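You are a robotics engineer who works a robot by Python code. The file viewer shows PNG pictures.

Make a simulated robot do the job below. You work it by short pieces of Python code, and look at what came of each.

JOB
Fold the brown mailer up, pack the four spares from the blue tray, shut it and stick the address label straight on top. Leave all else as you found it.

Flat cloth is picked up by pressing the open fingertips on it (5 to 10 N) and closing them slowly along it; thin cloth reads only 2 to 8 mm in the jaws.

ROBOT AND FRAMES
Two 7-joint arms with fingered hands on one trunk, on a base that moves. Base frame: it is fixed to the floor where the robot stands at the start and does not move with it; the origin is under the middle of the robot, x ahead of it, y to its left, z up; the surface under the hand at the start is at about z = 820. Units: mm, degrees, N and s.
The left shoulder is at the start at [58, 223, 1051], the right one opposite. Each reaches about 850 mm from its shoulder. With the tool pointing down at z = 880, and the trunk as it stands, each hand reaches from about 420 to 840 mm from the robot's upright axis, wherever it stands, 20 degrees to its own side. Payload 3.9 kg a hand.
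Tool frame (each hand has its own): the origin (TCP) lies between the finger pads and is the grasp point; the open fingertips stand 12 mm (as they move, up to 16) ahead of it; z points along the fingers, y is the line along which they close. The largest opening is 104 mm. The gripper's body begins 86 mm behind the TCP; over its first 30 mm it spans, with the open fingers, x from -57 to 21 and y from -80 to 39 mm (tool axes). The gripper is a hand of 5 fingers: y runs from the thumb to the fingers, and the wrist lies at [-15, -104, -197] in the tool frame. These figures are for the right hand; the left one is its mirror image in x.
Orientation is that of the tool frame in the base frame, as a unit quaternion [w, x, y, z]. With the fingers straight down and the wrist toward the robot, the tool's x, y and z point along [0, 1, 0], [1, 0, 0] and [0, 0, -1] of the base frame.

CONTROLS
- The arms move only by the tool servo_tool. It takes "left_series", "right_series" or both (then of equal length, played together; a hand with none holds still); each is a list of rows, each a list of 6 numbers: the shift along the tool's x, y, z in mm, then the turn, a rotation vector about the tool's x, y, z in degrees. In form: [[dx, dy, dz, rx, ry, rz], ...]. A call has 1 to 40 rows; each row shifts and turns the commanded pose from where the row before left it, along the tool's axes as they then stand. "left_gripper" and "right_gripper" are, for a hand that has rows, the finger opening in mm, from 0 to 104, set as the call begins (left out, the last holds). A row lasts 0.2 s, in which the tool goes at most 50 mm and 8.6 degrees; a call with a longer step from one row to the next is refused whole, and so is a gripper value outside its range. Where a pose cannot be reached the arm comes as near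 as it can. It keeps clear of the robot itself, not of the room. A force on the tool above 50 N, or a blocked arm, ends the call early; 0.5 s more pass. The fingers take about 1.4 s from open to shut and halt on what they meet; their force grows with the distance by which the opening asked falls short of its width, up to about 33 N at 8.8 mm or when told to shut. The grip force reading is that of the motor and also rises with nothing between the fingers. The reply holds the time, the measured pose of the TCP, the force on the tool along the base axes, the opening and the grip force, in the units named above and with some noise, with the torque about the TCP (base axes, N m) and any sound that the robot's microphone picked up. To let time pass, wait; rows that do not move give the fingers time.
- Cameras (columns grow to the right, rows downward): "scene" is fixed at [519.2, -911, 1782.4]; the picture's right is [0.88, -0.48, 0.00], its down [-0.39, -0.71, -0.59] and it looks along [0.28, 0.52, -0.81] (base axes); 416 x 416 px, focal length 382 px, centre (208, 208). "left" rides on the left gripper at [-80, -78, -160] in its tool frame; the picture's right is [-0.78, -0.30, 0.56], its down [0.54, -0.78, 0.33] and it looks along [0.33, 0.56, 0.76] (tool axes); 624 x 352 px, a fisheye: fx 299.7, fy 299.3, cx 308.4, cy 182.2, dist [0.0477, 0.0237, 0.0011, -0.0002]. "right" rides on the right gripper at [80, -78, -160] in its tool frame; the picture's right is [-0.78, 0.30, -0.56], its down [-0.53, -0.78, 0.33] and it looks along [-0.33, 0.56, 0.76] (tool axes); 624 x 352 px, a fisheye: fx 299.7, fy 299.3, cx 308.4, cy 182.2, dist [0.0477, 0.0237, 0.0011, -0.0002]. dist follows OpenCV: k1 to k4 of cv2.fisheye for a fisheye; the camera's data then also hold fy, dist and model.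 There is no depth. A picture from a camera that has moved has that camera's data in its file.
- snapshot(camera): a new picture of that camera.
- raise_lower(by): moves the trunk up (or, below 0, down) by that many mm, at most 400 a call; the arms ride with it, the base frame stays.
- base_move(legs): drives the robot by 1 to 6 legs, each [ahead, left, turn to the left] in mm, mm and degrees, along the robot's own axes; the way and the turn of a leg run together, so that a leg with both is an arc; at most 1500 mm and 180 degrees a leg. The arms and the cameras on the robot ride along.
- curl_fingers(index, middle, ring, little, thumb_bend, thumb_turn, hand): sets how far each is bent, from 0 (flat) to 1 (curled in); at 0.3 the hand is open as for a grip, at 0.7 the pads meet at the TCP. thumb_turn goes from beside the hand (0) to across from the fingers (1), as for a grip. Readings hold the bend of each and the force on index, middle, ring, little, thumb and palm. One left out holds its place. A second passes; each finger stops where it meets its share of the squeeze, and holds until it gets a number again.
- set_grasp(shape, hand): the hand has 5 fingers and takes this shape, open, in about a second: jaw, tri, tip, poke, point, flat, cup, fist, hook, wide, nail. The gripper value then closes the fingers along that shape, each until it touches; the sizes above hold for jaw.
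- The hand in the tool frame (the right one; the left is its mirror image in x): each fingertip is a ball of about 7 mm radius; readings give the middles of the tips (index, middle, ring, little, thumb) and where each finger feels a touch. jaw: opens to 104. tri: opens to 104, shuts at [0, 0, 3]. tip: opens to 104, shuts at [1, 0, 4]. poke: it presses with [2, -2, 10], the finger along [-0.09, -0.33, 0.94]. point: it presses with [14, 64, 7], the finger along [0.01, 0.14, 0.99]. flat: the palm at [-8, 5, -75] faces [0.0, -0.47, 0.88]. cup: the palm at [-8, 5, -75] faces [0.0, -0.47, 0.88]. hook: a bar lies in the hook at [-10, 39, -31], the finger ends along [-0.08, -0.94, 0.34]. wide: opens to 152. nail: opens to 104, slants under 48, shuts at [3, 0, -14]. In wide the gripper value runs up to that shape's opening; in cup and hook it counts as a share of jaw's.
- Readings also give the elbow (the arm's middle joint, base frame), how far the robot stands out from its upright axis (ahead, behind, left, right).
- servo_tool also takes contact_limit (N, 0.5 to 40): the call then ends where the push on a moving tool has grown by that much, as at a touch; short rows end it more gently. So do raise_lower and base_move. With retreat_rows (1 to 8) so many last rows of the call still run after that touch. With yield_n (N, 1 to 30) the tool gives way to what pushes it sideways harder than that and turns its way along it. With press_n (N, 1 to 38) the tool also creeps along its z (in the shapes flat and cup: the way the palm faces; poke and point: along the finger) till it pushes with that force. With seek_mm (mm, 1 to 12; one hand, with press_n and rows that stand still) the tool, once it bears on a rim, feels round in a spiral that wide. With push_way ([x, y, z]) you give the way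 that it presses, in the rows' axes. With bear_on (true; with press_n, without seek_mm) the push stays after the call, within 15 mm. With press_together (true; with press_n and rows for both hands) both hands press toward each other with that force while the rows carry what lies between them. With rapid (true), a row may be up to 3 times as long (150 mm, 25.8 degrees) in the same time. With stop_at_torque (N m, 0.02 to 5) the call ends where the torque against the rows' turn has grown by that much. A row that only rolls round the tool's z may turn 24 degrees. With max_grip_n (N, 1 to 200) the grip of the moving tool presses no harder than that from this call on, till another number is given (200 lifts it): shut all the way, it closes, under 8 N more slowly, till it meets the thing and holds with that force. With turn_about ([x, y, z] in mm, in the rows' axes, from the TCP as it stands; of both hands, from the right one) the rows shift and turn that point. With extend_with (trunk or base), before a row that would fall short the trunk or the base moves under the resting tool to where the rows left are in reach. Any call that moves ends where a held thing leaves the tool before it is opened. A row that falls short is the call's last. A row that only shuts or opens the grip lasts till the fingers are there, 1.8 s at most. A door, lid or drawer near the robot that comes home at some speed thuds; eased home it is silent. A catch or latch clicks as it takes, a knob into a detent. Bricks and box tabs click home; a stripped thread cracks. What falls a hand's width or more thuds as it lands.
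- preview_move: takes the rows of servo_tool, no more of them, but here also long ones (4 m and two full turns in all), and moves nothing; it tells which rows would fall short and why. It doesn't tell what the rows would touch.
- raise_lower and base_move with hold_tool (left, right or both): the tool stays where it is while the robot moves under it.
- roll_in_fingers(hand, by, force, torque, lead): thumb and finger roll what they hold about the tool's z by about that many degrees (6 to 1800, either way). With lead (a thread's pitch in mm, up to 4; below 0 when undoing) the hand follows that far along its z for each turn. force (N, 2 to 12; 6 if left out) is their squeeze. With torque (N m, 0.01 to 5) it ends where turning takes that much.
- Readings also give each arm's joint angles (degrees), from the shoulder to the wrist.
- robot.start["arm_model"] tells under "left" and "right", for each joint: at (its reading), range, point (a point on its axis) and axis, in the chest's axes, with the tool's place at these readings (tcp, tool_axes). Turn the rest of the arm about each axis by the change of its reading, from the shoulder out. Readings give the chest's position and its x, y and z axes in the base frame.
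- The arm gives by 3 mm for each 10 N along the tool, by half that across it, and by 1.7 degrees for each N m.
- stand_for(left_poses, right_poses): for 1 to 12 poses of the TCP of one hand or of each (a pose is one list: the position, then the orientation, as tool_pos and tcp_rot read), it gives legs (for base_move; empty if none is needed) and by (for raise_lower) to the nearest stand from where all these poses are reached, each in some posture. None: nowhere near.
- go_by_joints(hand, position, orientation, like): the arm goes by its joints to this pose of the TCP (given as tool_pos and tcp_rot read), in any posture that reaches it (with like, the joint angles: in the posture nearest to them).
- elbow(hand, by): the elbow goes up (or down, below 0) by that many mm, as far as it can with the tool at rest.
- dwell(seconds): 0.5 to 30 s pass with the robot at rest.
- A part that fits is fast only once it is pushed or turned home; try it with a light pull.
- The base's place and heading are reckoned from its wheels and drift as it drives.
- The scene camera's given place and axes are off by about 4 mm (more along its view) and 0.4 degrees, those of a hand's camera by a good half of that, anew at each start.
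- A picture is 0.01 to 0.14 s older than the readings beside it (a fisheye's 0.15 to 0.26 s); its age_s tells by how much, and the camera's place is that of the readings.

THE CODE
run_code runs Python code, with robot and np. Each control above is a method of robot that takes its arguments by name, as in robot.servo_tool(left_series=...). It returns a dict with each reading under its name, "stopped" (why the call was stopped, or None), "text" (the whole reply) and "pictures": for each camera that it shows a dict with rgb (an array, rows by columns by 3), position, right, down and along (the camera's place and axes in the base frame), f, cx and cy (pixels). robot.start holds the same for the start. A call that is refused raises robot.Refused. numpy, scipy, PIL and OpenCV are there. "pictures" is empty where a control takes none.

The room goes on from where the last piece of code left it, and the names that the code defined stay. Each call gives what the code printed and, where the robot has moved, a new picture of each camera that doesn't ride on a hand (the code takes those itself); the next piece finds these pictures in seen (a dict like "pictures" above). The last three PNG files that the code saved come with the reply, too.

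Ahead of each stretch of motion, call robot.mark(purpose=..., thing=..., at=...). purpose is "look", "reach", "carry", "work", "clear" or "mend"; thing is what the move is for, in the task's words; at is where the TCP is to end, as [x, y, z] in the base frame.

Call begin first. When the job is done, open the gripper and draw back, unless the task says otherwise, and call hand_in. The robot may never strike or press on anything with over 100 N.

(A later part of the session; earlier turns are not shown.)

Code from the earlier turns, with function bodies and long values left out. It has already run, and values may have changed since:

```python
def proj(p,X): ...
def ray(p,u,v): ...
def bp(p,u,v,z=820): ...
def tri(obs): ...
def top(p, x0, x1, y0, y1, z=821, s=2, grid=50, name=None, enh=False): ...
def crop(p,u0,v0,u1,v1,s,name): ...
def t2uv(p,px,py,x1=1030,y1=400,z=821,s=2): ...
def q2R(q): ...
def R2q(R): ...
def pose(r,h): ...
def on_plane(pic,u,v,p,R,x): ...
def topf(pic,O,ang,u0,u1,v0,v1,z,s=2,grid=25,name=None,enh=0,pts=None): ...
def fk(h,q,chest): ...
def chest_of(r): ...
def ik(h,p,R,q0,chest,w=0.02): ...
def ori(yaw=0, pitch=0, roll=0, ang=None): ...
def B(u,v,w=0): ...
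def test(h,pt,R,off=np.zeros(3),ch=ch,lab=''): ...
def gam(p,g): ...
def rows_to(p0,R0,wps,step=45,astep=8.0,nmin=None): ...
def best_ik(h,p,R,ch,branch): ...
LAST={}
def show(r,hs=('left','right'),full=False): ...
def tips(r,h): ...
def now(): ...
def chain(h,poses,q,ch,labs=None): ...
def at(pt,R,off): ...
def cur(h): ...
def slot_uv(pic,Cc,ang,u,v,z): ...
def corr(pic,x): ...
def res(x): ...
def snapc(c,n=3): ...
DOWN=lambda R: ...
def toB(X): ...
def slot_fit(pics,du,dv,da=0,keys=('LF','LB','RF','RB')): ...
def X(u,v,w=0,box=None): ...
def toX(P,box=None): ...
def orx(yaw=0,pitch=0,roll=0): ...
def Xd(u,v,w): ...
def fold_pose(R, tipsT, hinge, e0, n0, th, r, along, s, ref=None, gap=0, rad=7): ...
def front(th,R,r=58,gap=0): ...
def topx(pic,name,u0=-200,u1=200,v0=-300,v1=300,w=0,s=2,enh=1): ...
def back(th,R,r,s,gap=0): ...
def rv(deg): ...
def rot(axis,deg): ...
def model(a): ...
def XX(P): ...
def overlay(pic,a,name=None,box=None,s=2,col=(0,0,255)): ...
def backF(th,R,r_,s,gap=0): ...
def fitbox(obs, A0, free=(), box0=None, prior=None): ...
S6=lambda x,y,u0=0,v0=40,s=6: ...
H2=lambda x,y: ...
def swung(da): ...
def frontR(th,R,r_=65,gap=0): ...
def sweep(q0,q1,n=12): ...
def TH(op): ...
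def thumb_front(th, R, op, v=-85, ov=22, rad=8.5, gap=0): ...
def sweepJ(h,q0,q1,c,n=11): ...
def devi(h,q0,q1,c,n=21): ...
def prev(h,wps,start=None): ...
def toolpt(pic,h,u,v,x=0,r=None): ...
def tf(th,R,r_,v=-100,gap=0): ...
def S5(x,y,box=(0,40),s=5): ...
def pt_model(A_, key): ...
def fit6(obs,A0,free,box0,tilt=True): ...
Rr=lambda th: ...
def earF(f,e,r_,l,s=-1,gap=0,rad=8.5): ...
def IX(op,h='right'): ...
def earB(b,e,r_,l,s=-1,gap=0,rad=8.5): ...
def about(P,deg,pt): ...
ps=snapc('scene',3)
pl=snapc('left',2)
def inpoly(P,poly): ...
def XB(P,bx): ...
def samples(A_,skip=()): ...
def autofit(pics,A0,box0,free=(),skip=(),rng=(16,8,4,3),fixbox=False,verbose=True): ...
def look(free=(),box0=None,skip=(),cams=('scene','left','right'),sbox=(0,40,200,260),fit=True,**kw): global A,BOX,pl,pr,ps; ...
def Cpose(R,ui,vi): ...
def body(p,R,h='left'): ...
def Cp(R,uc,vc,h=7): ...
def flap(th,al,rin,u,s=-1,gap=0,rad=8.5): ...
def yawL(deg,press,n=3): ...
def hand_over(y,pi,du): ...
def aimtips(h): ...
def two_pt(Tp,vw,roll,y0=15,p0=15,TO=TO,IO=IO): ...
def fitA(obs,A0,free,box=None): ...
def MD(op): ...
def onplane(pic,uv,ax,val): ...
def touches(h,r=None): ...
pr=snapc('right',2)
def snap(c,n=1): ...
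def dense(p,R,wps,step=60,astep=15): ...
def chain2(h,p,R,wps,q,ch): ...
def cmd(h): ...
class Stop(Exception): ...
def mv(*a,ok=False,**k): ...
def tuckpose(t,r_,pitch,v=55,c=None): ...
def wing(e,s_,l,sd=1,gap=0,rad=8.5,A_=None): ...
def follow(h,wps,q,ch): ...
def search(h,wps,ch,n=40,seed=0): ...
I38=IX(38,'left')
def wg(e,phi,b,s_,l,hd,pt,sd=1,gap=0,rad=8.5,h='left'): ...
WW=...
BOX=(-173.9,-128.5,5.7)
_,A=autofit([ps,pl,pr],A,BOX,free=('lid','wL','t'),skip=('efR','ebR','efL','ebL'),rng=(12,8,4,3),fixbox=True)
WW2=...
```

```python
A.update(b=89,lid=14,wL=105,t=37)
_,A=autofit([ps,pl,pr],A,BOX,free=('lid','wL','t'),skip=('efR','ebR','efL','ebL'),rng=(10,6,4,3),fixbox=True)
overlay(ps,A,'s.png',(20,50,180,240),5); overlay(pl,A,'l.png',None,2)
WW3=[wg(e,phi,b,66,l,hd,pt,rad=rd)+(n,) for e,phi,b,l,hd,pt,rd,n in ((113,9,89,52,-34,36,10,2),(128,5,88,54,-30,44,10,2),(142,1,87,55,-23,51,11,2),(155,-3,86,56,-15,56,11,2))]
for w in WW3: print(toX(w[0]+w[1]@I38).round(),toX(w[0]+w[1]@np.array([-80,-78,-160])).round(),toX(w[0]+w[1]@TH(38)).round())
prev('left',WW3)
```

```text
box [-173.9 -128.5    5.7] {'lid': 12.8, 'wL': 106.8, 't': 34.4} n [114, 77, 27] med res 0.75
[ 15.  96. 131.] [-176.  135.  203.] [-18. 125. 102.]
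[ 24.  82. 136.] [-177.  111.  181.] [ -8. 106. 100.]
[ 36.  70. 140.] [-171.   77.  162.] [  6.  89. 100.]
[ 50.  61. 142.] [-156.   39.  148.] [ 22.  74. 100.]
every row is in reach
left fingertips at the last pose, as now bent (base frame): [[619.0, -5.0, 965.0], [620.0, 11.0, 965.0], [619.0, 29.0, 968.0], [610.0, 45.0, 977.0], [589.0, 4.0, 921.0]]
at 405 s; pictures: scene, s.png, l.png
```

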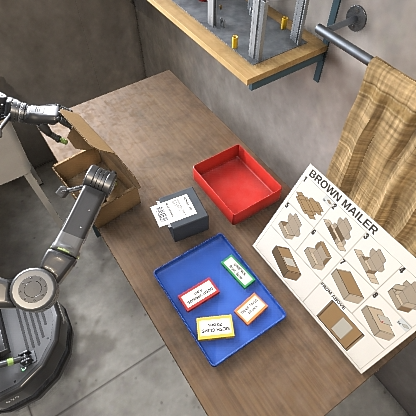

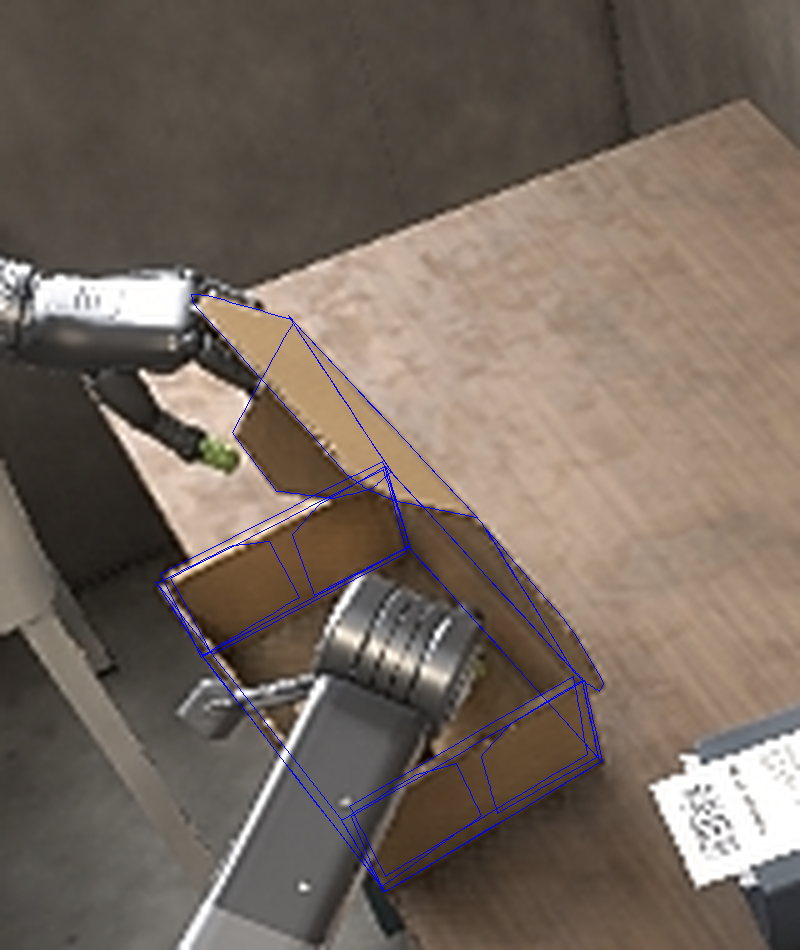

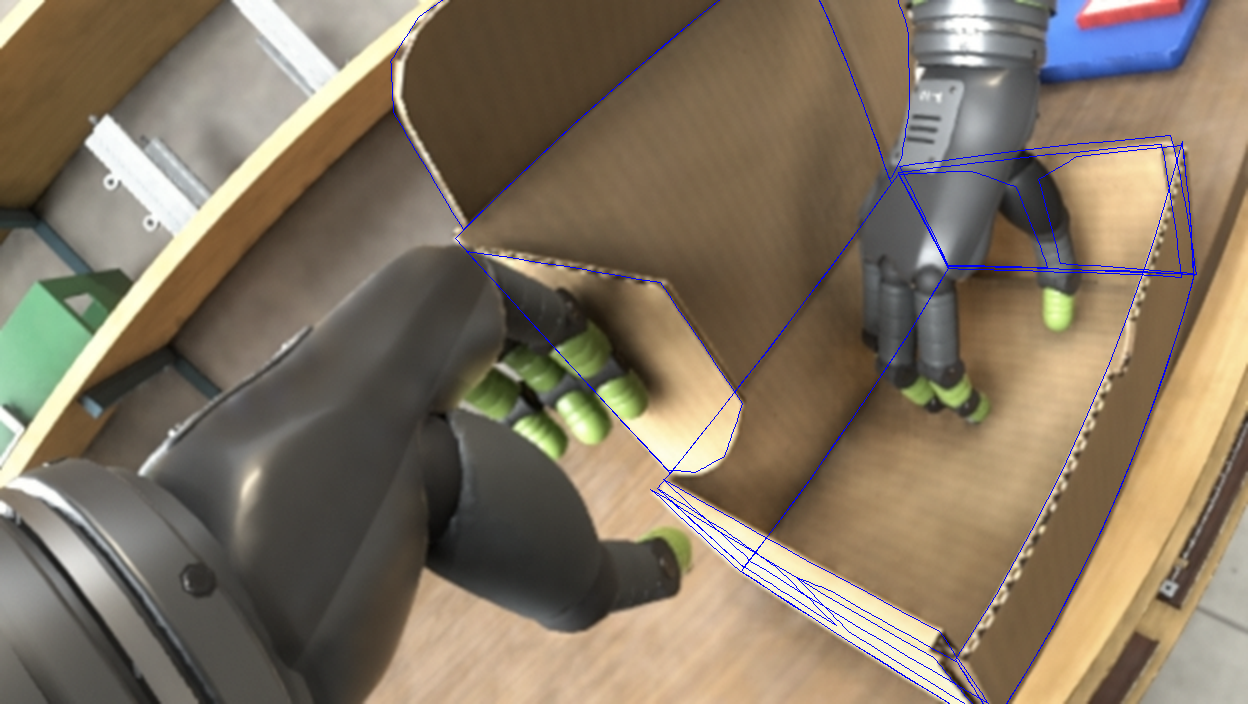

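```python
r=mv(left=WW3+[WW3[-1][:2]+(1,)]); print(touches('left'))
A.update(b=87,lid=3,wL=152,t=36)
look(free=('lid','wL','b'),skip=('efR','ebR','efL','ebL'),sbox=(20,50,180,240),rng=(12,8,4,3),fixbox=True)
```

```text
t 406.7 stopped: None
  left pos [601.5   3.3 945.6] B [-146.6  -54.9  123.1] F [-1.8, -0.3, -0.5] T [-0.02, -0.04, 0.01] w 39.0 ff [1.4, 0.1, 0.1, 0.0, 0.0, 0.1] q [85, 36, -90, 118, -17, -77, 92] elb [318.7, 329.2, 984.9]
  extra {'left_touch': [[-10.1, 27.1, 11.7], None, None, None, None], 'right_still pressing with': 20, 'right_touch': [[10.3, 36.6, 12.3], None, None, None, [4.3, -37.0, 10.7]], "left joints allow a turn about the tool's z of": [110.0, -110.0], 'stops so far': 1}
   err left [-0.1 -0.4 -0. ] 0.3
[[55.8, 54.1, 139.0], None, None, None, None]
box [-173.9 -128.5    5.7] {'lid': 3.6, 'wL': 161.6, 'b': 88.5} n [120, 33, 39] med res 0.69
L [[50.0, 60.0, 142.0], [54.0, 76.0, 142.0], [56.0, 92.0, 145.0], [51.0, 111.0, 155.0], [23.0, 74.0, 99.0]]
R [[1.0, -11.0, 8.0], [18.0, -15.0, 8.0], [34.0, -21.0, 11.0], [48.0, -23.0, 24.0], [-17.0, -75.0, 9.0]]
at 407 s; pictures: scene, s.png, l.png, r.png
```

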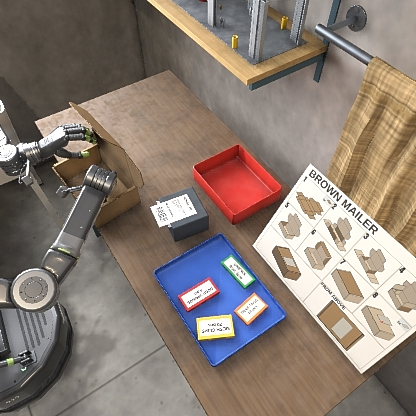

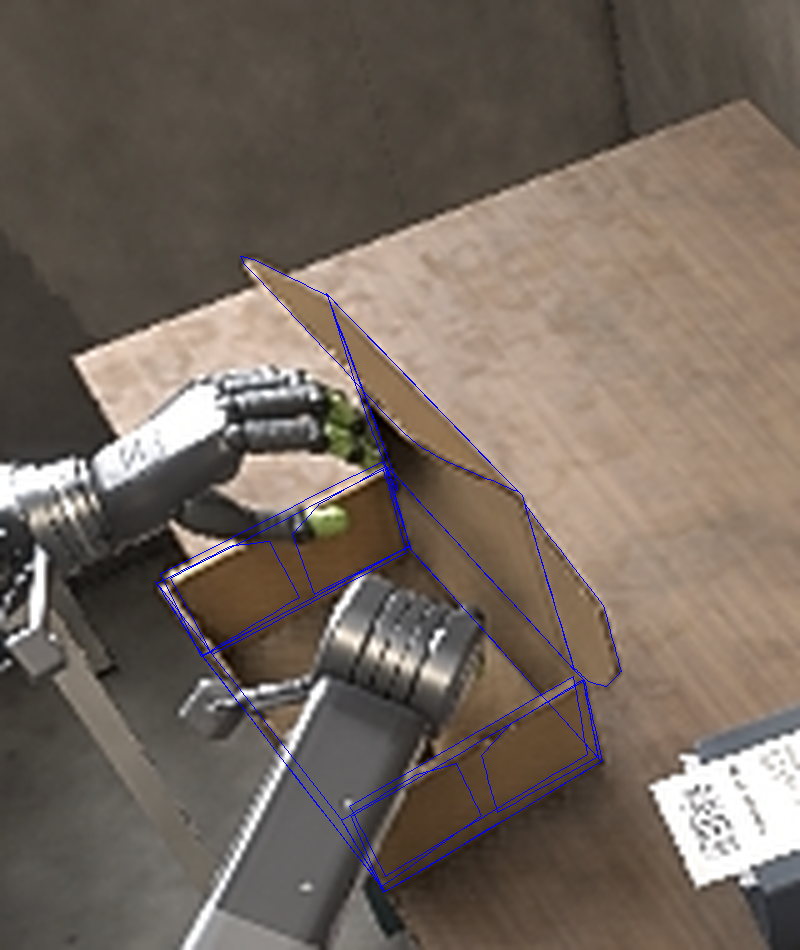

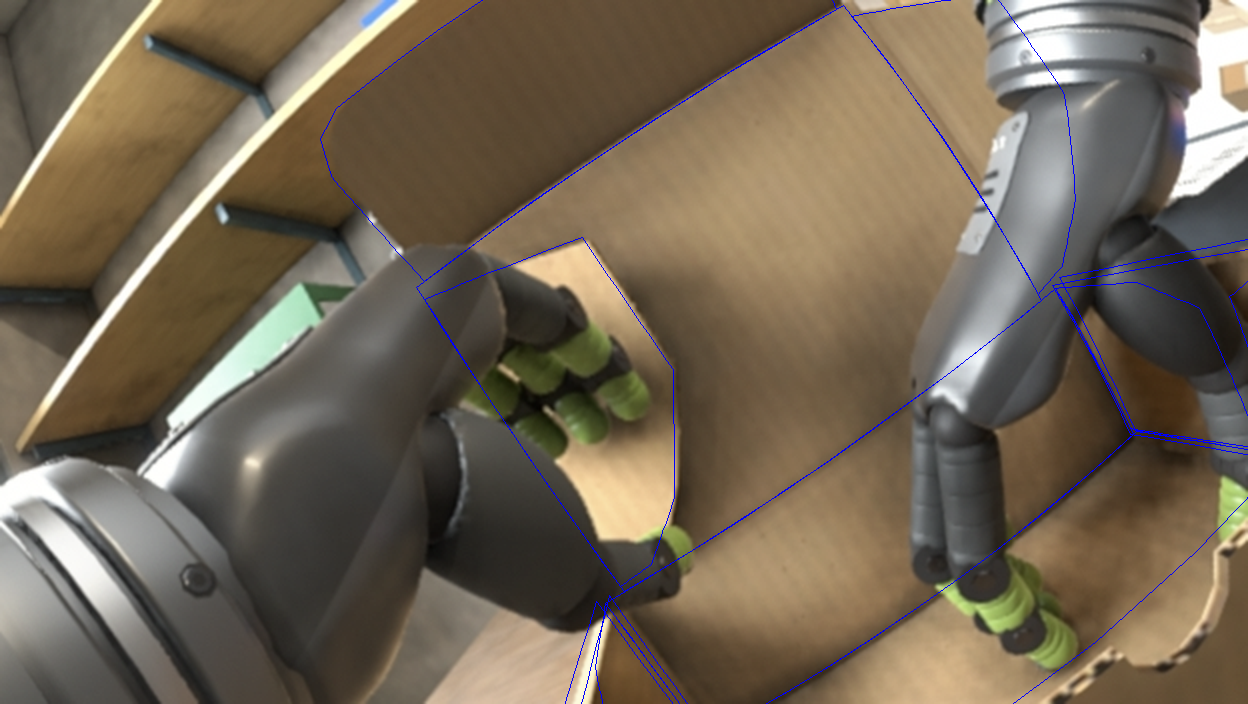

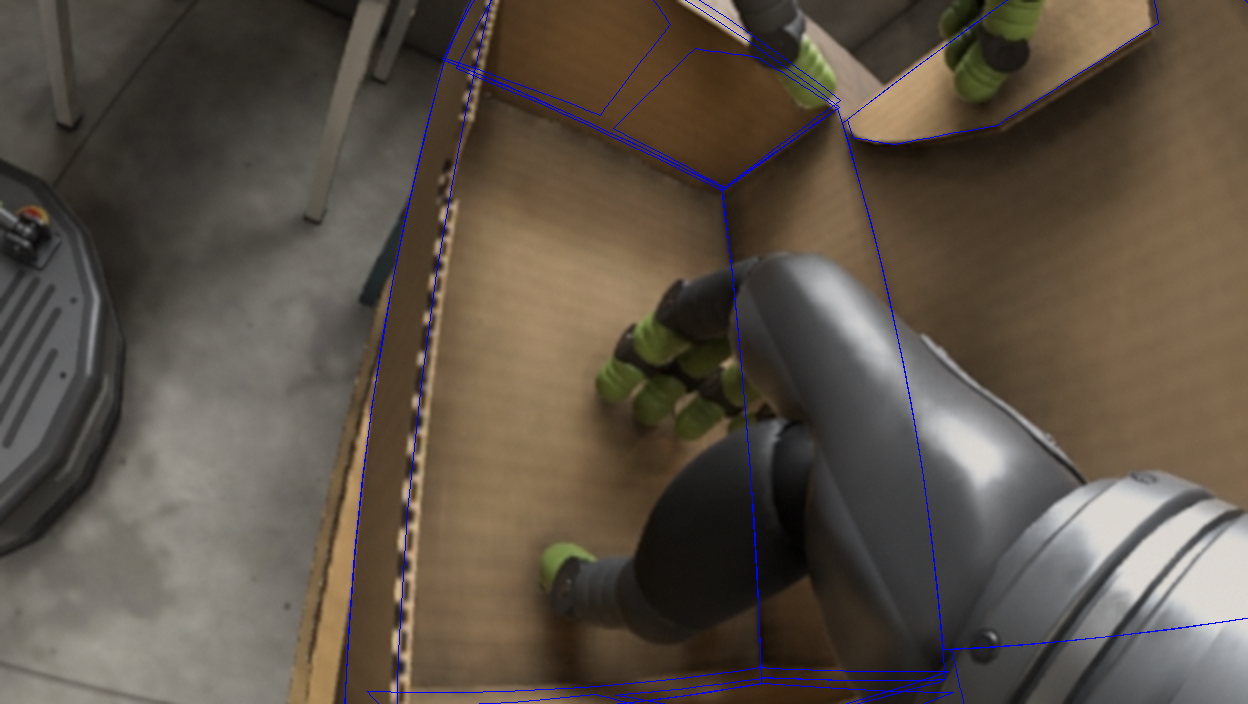

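```python
w1=at(X(74,57,143),orx(-8,58),I38)
r=mv(left=[w1+(3,),w1+(1,)]); print(touches('left'))
A.update(b=85,lid=-3,wL=172,t=36)
look(free=('lid','wL','b'),skip=('efR','ebR','efL','ebL'),sbox=(20,50,180,240),rng=(12,8,4,3),fixbox=True)
```

```text
t 407.8 stopped: None
  left pos [6.241e+02 4.000e-01 9.459e+02] B [-124.4  -59.8  123.4] F [-2.0, 0.4, 0.5] T [-0.03, -0.04, 0.0] w 38.4 ff [2.4, 0.0, 0.0, 0.1, 0.1, 0.0] q [84, 30, -88, 111, -20, -84, 92] elb [334.1, 296.4, 974.0]
  extra {'left_touch': [[-9.9, 26.9, 11.7], None, None, None, None], 'right_still pressing with': 20, 'right_touch': [[10.3, 37.1, 12.2], None, None, None, [4.7, -36.0, 11.4]], "left joints allow a turn about the tool's z of": [100.0, -110.0], 'stops so far': 1}
   err left [-1.4 -1.7  0.3] 0.4
[[78.8, 50.4, 139.9], None, None, None, None]
box [-173.9 -128.5    5.7] {'lid': -11.7, 'wL': 171.2, 'b': 91.6} n [122, 25, 47] med res 0.94
L [[73.0, 55.0, 143.0], [74.0, 72.0, 143.0], [74.0, 88.0, 146.0], [66.0, 106.0, 155.0], [45.0, 66.0, 99.0]]
R [[1.0, -11.0, 8.0], [18.0, -15.0, 8.0], [34.0, -21.0, 11.0], [48.0, -23.0, 24.0], [-17.0, -75.0, 9.0]]
at 408 s; pictures: scene, s.png, l.png, r.png
```

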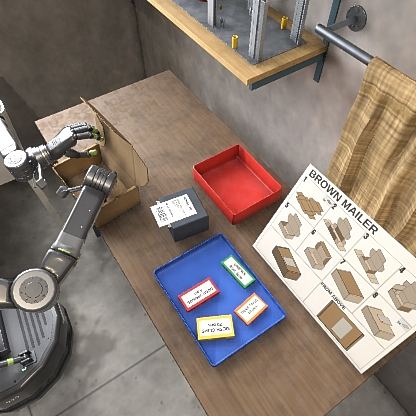

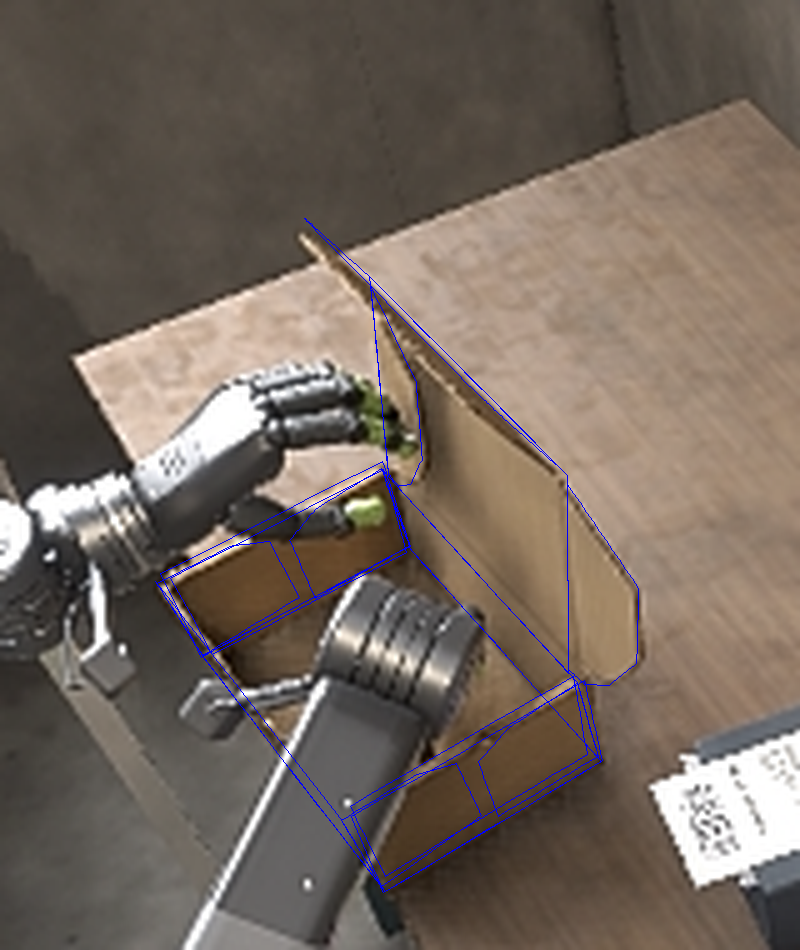

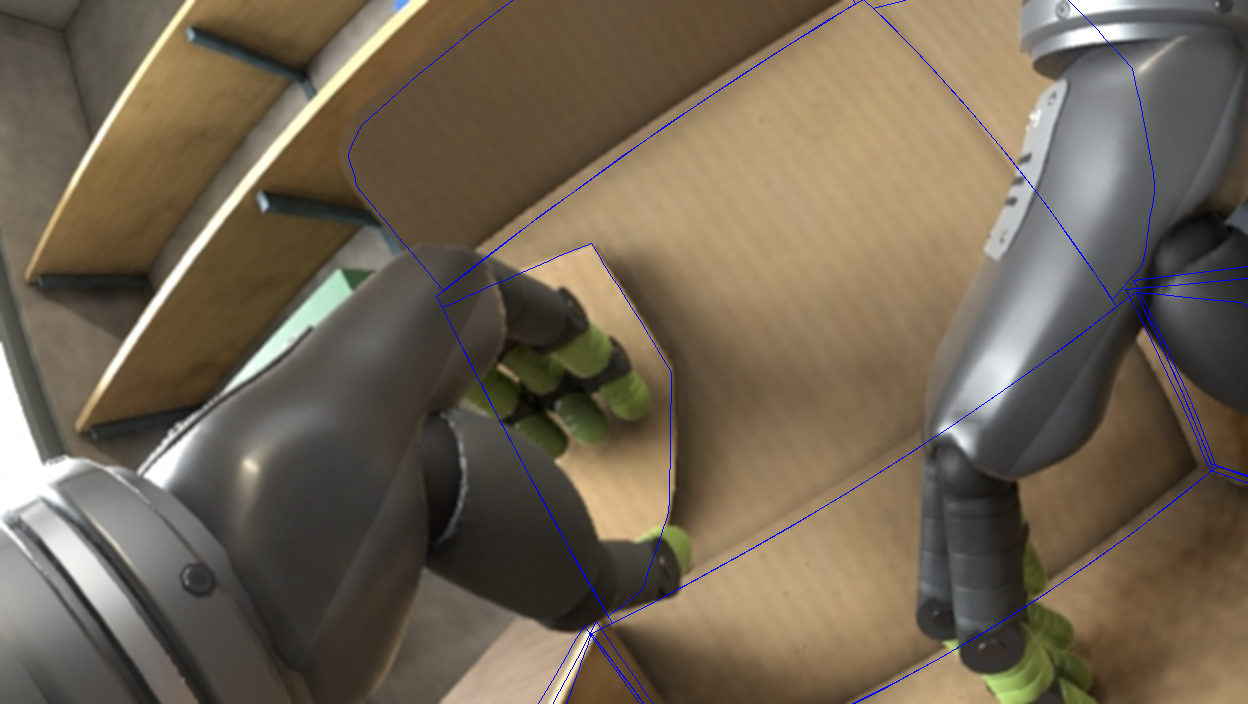

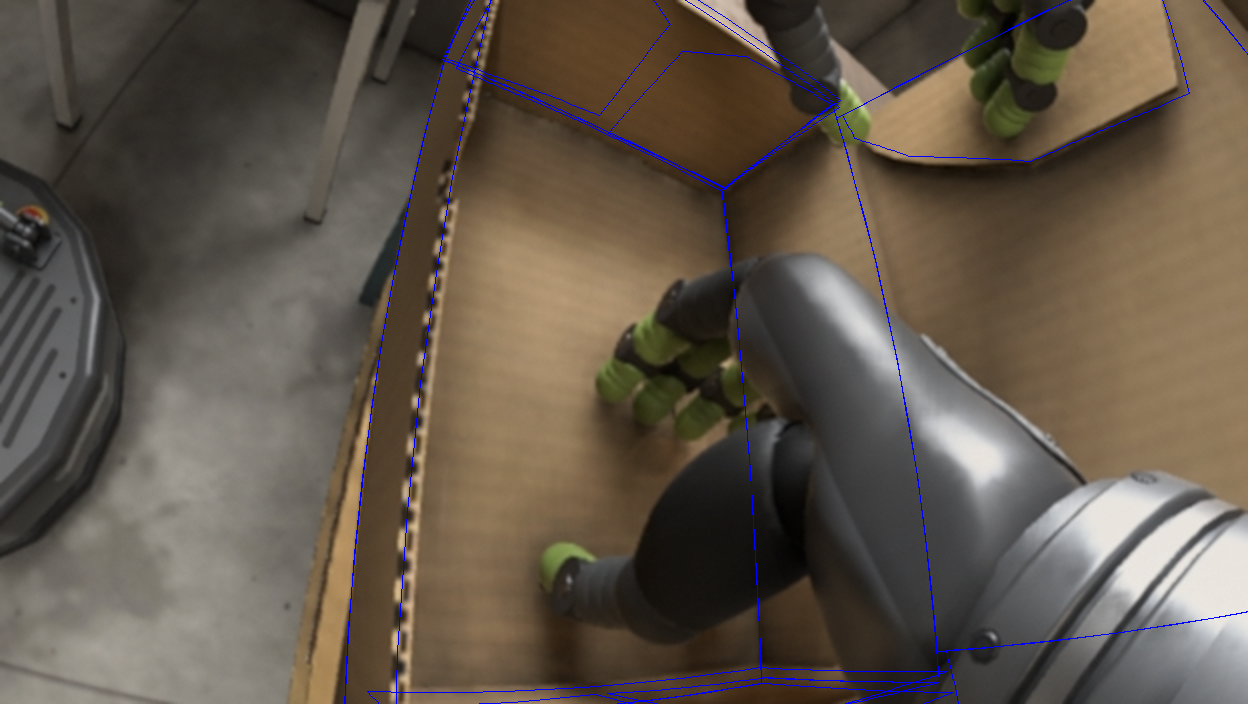

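```python
print(BOX,A)
look(fit=False)
```

```text
(-173.8805691554315, -128.50089302452244, 5.6974181969077184) {'b': 91.55303214209967, 'lid': -11.730760993540898, 'f': 85.5, 'efR': 92, 'ebR': 91, 'ebL': 90, 'oR': 89.10947168472839, 'iR': 180, 'efL': 90, 'oL': 90, 'iL': 180, 't': 36, 'wL': 171.24985249565003, 'wR': 0}
L [[73.0, 55.0, 143.0], [74.0, 72.0, 143.0], [74.0, 88.0, 146.0], [66.0, 106.0, 155.0], [45.0, 66.0, 99.0]]
R [[1.0, -11.0, 8.0], [18.0, -15.0, 8.0], [34.0, -21.0, 11.0], [48.0, -23.0, 24.0], [-17.0, -75.0, 9.0]]
at 408 s; pictures: s.png, l.png, r.png
```

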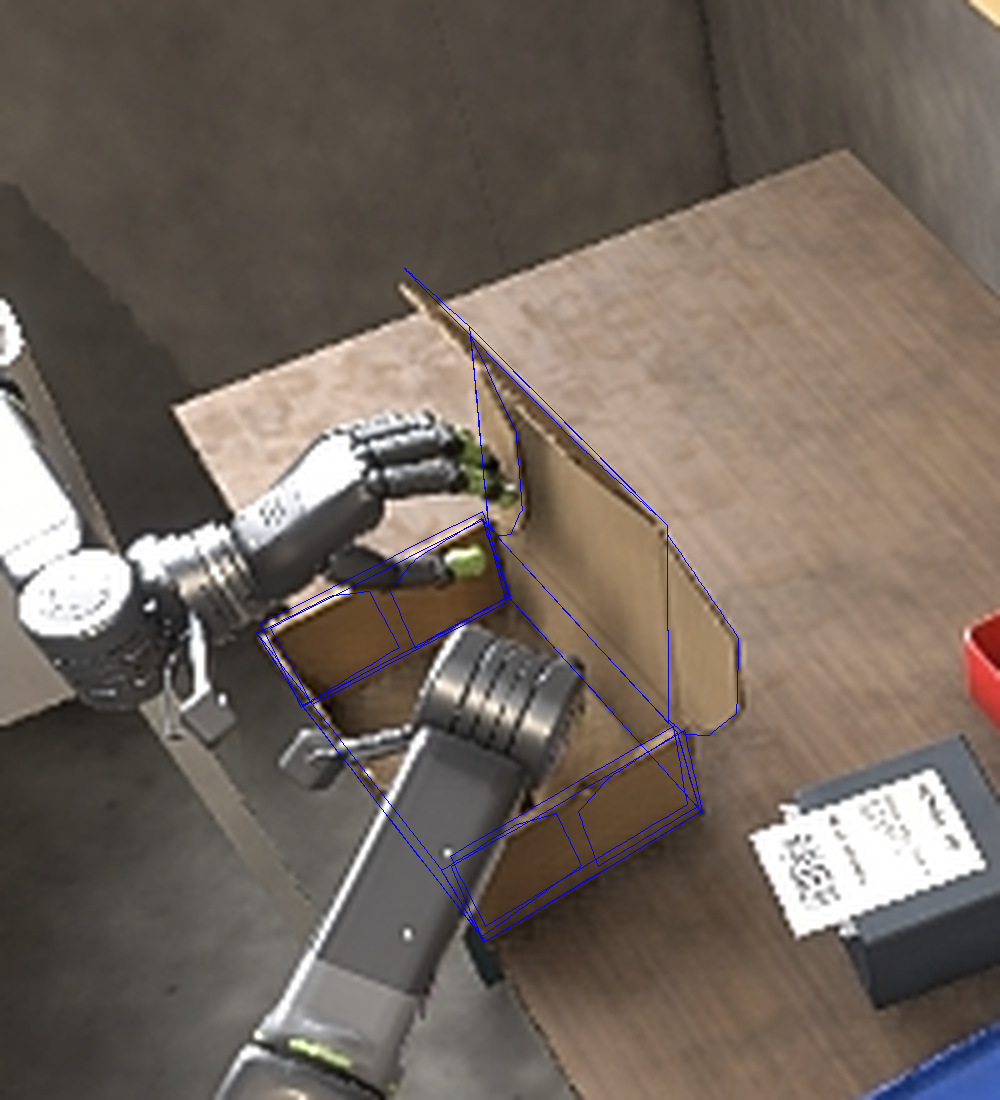

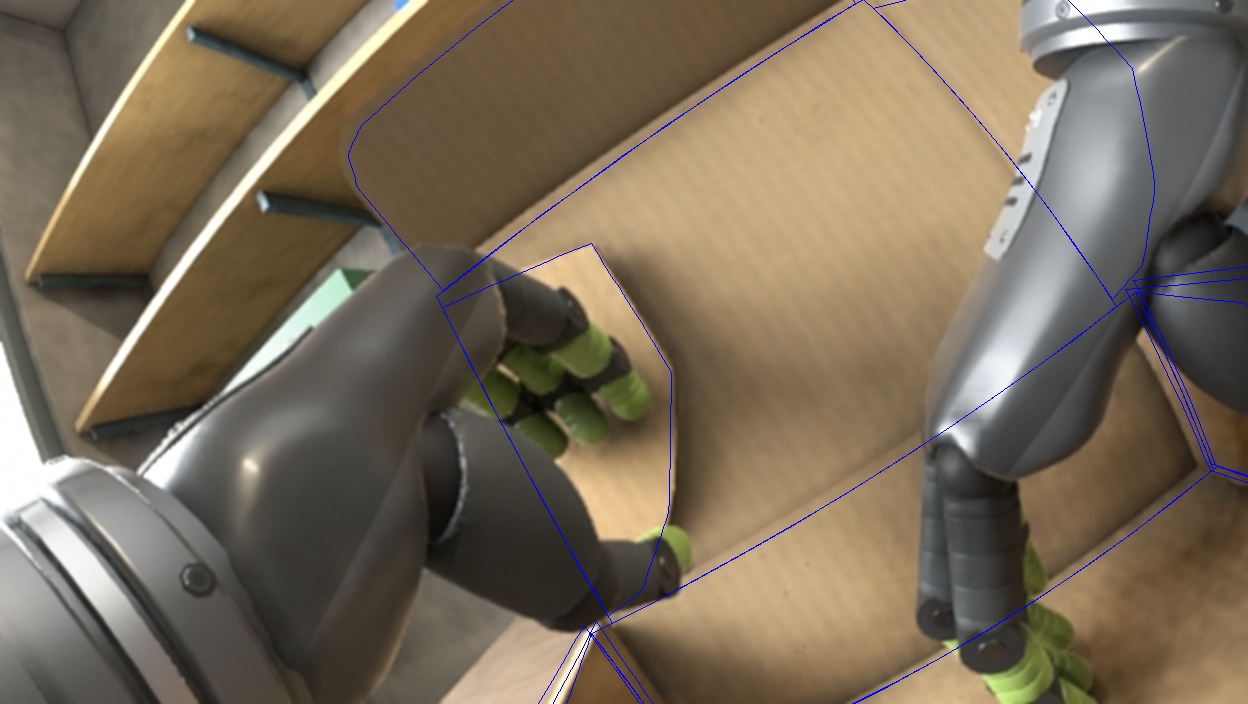

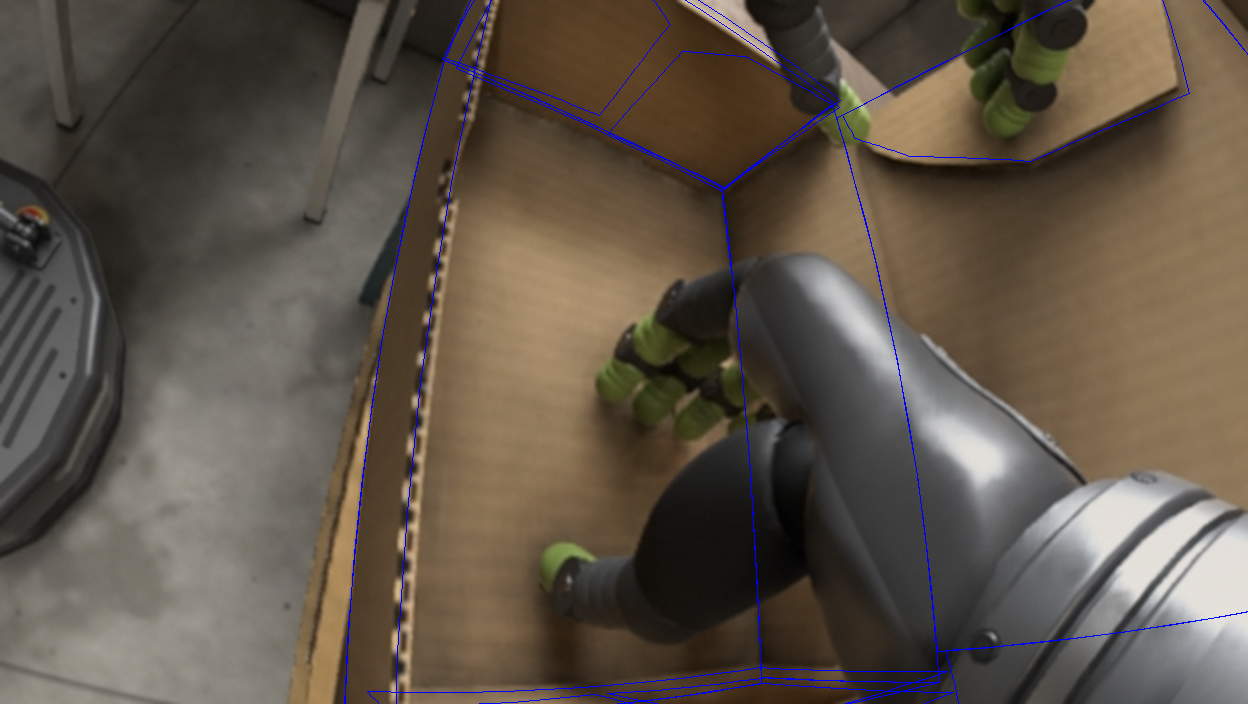

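```python
wA=[at(X(45,55,143),orx(-10,52),IX(38,'left'))+(2,), at(X(15,56,146),orx(-14,44),IX(38,'left'))+(2,), at(X(-20,58,150),orx(-22,28),IX(38,'left'))+(3,)]
ch=chest_of(LAST['r']); q=np.array(LAST['r']['left_joint angles'])
chain2('left',*cur('left'),wA,q,ch)
robot.mark(purpose='clear',thing='left wing of the mailer',at=wA[-1][0].round().tolist())
r=mv(left=wA)
A.update(b=88,lid=3.5,wL=88)
look(free=('b','lid','wL','t'),fixbox=True)
print(A)
```

```text
0 [596.  -5. 947.] [ 85  31 -87 117 -11 -86  88] 0.0 0.0 elb [330. 307. 981.] wr [376.   7. 987.]
1 [564.  -8. 953.] [ 88  34 -83 123   2 -86  84] 0.0 0.0 elb [326. 320. 997.] wr [ 353.   19. 1023.]
2 [527.  -9. 964.] [ 94  37 -76 126  30 -83  74] 0.0 0.0 elb [ 319.  338. 1030.] wr [ 349.   42. 1089.]
t 409.9 stopped: None
  left pos [527.9  -9.2 963.9] B [-221.   -60.9  141.4] F [-1.2, -0.2, -0.6] T [0.0, -0.01, 0.01] w 38.2 ff [0.1, 0.1, 0.0, 0.1, 0.0, 0.0] q [94, 38, -77, 126, 29, -83, 75] elb [318.7, 336.5, 1032.3]
  extra {'right_still pressing with': 20, 'right_touch': [[10.8, 37.2, 11.6], None, None, None, [4.2, -35.9, 11.9]], "left joints allow a turn about the tool's z of": [240.0, -90.0], 'stops so far': 1}
   err left [ 0.8 -0.3  0.1] 0.3
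box [-173.9 -128.5    5.7] {'b': 83.8, 'lid': 7.0, 'wL': 94.4, 't': 32.7} n [139, 79, 36] med res 1.04
L [[-19.0, 57.0, 150.0], [-12.0, 73.0, 151.0], [-8.0, 88.0, 154.0], [-6.0, 105.0, 167.0], [-60.0, 81.0, 126.0]]
R [[1.0, -11.0, 8.0], [18.0, -15.0, 8.0], [34.0, -21.0, 11.0], [48.0, -23.0, 24.0], [-17.0, -75.0, 9.0]]
{'b': 83.81977600651928, 'lid': 7.025416021857688, 'f': 85.5, 'efR': 92, 'ebR': 91, 'ebL': 90, 'oR': 89.10947168472839, 'iR': 180, 'efL': 90, 'oL': 90, 'iL': 180, 't': 32.71746966418012, 'wL': 94.39561234995746, 'wR': 0}
at 410 s; pictures: scene, s.png, l.png, r.png
```

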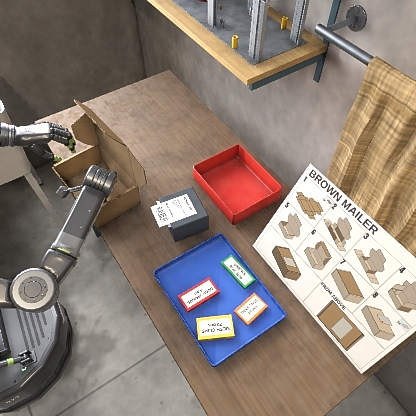

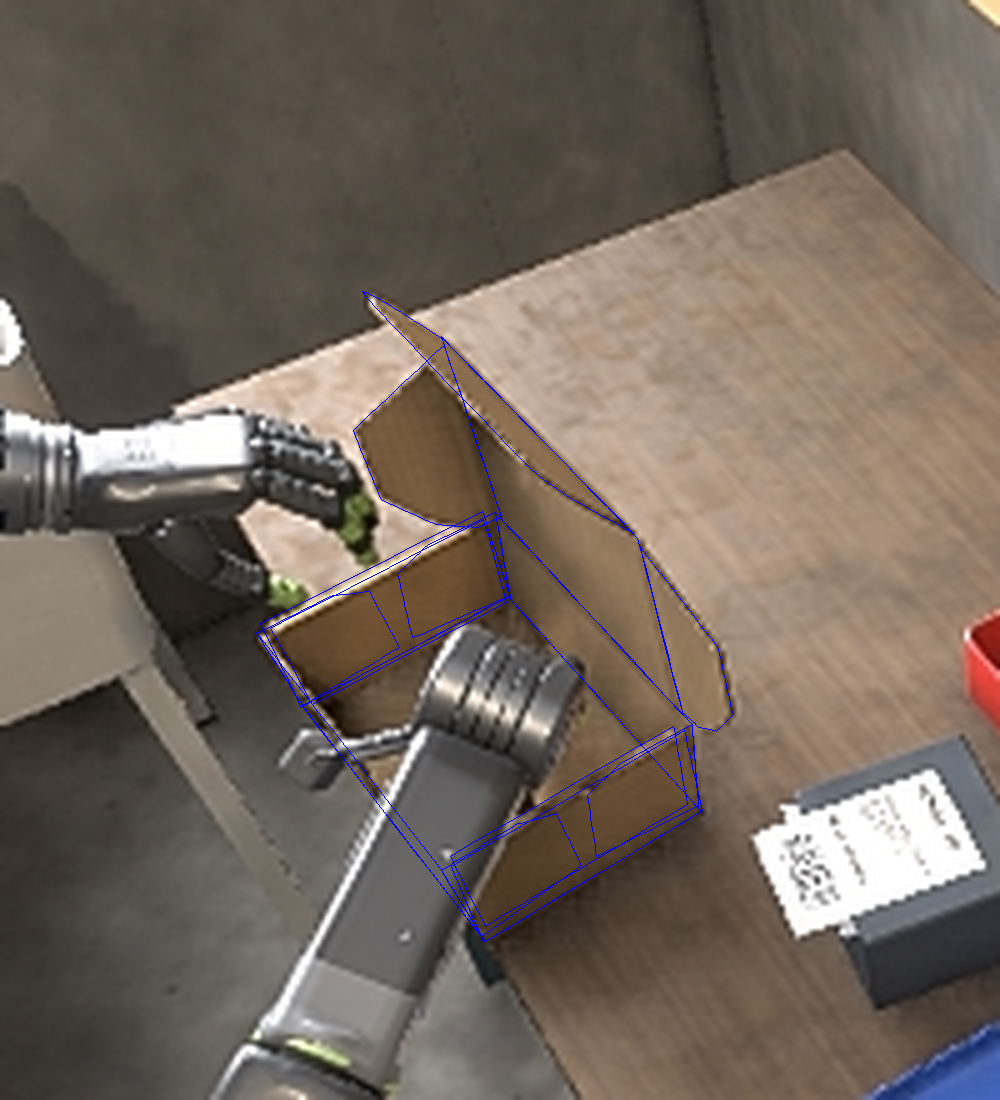

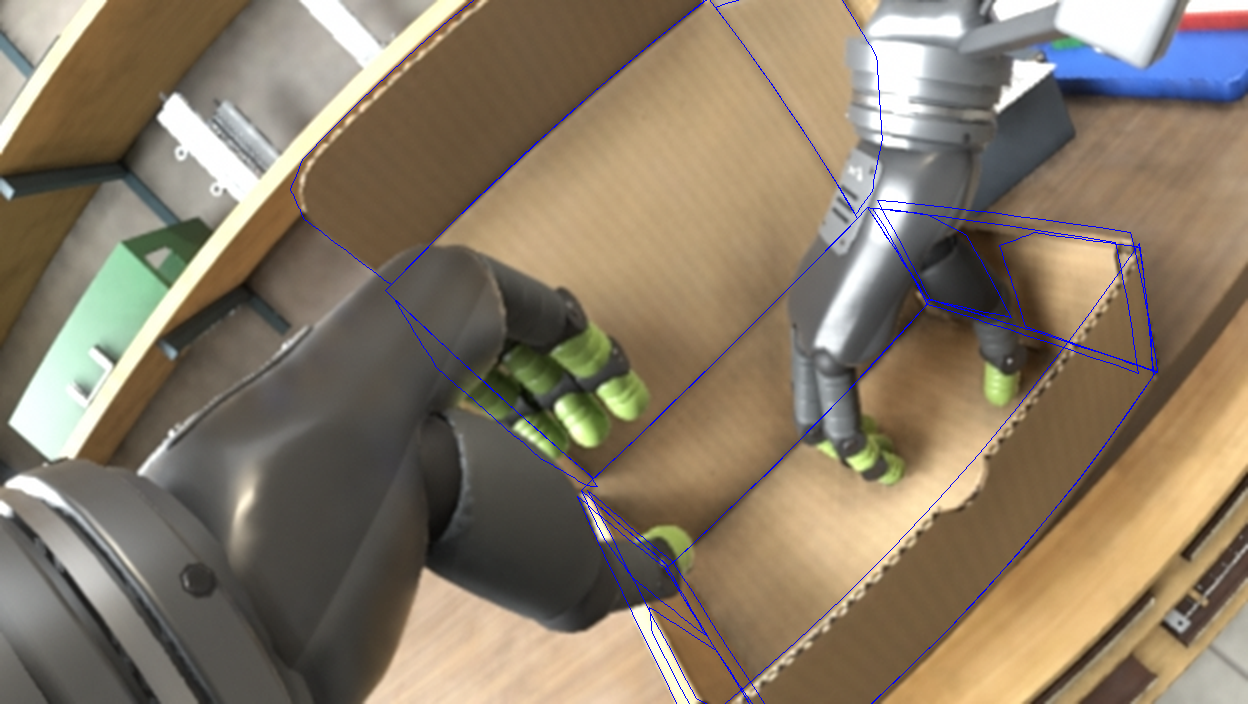

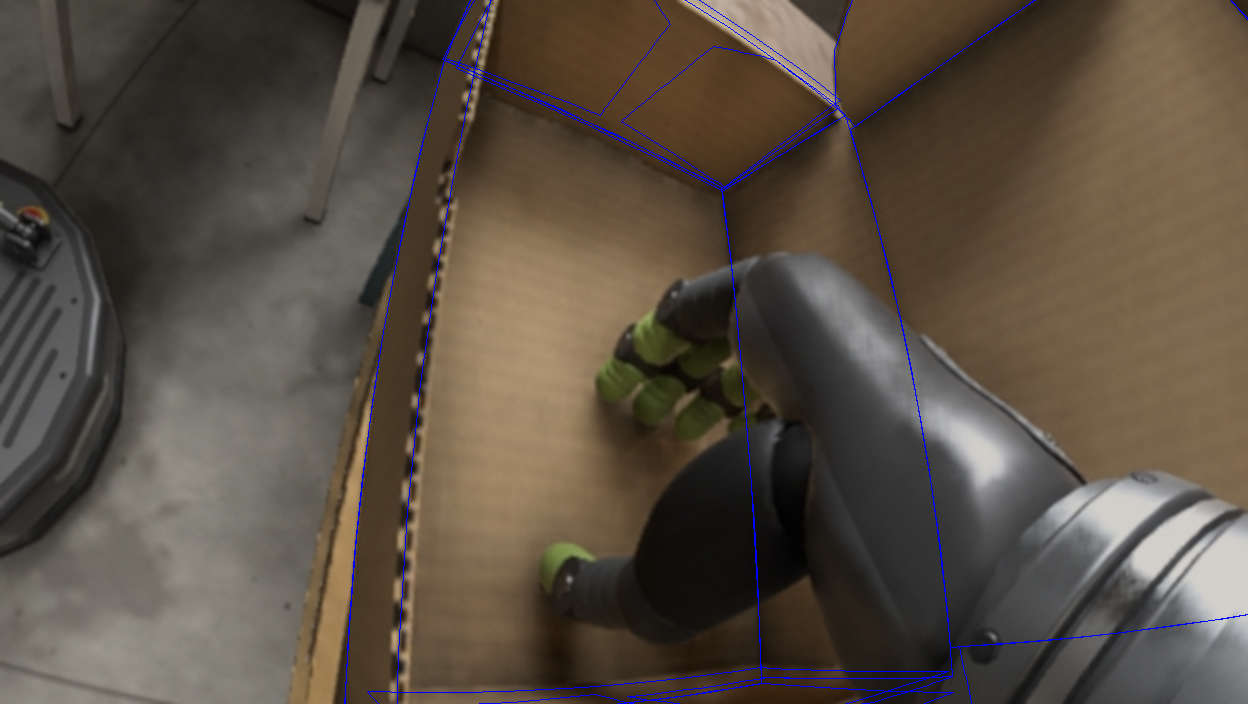

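```python
p,R=cur('right'); tgt=p+Xd(38,0,0)
robot.mark(purpose='carry',thing='mailer, fully onto the table',at=tgt.round().tolist())
r=mv(right=[(p,R,3),(tgt,R,8)],press_n=10)
du,dv,da=BOX; d=toB(cur('right')[0])-toB(p)
look(free=('b','lid'),box0=(du+d[0],dv+d[1],da))
print(BOX,A)
```

```text
t 412.6 stopped: None
  right pos [ 619.1 -111.4  833.9] B [-139.2 -170.7   11.4] F [-2.1, -1.1, 9.4] T [0.25, 0.1, 0.08] w 53.6 ff [7.8, 0.5, 0.1, 0.3, 1.4, 0.1] q [85, 18, -63, 59, 92, -74, -45] elb [361.5, -373.0, 982.8]
  extra {'right_touch': [[9.7, 34.5, 12.1], [-6.9, 34.0, 11.9], None, [-51.6, 39.2, -26.3], [4.9, -38.9, 11.3]], "right joints allow a turn about the tool's z of": [110.0, -30.0], 'stops so far': 1}
   err right [-2.3 -1.7 -0.1] 0.4
box [-159.3 -131.3    6.5] {'b': 92.5, 'lid': -7.9} n [127, 80, 25] med res 0.99
L [[-32.0, 61.0, 149.0], [-25.0, 78.0, 149.0], [-21.0, 92.0, 153.0], [-18.0, 109.0, 166.0], [-72.0, 86.0, 125.0]]
R [[22.0, -8.0, 8.0], [39.0, -13.0, 8.0], [55.0, -19.0, 11.0], [68.0, -23.0, 24.0], [2.0, -73.0, 8.0]]
(-159.27826030445547, -131.34555129927907, 6.477295817733375) {'b': 92.54516724135658, 'lid': -7.870000573968021, 'f': 85.5, 'efR': 92, 'ebR': 91, 'ebL': 90, 'oR': 89.10947168472839, 'iR': 180, 'efL': 90, 'oL': 90, 'iL': 180, 't': 32.71746966418012, 'wL': 94.39561234995746, 'wR': 0}
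at 413 s; pictures: scene, s.png, l.png, r.png
```

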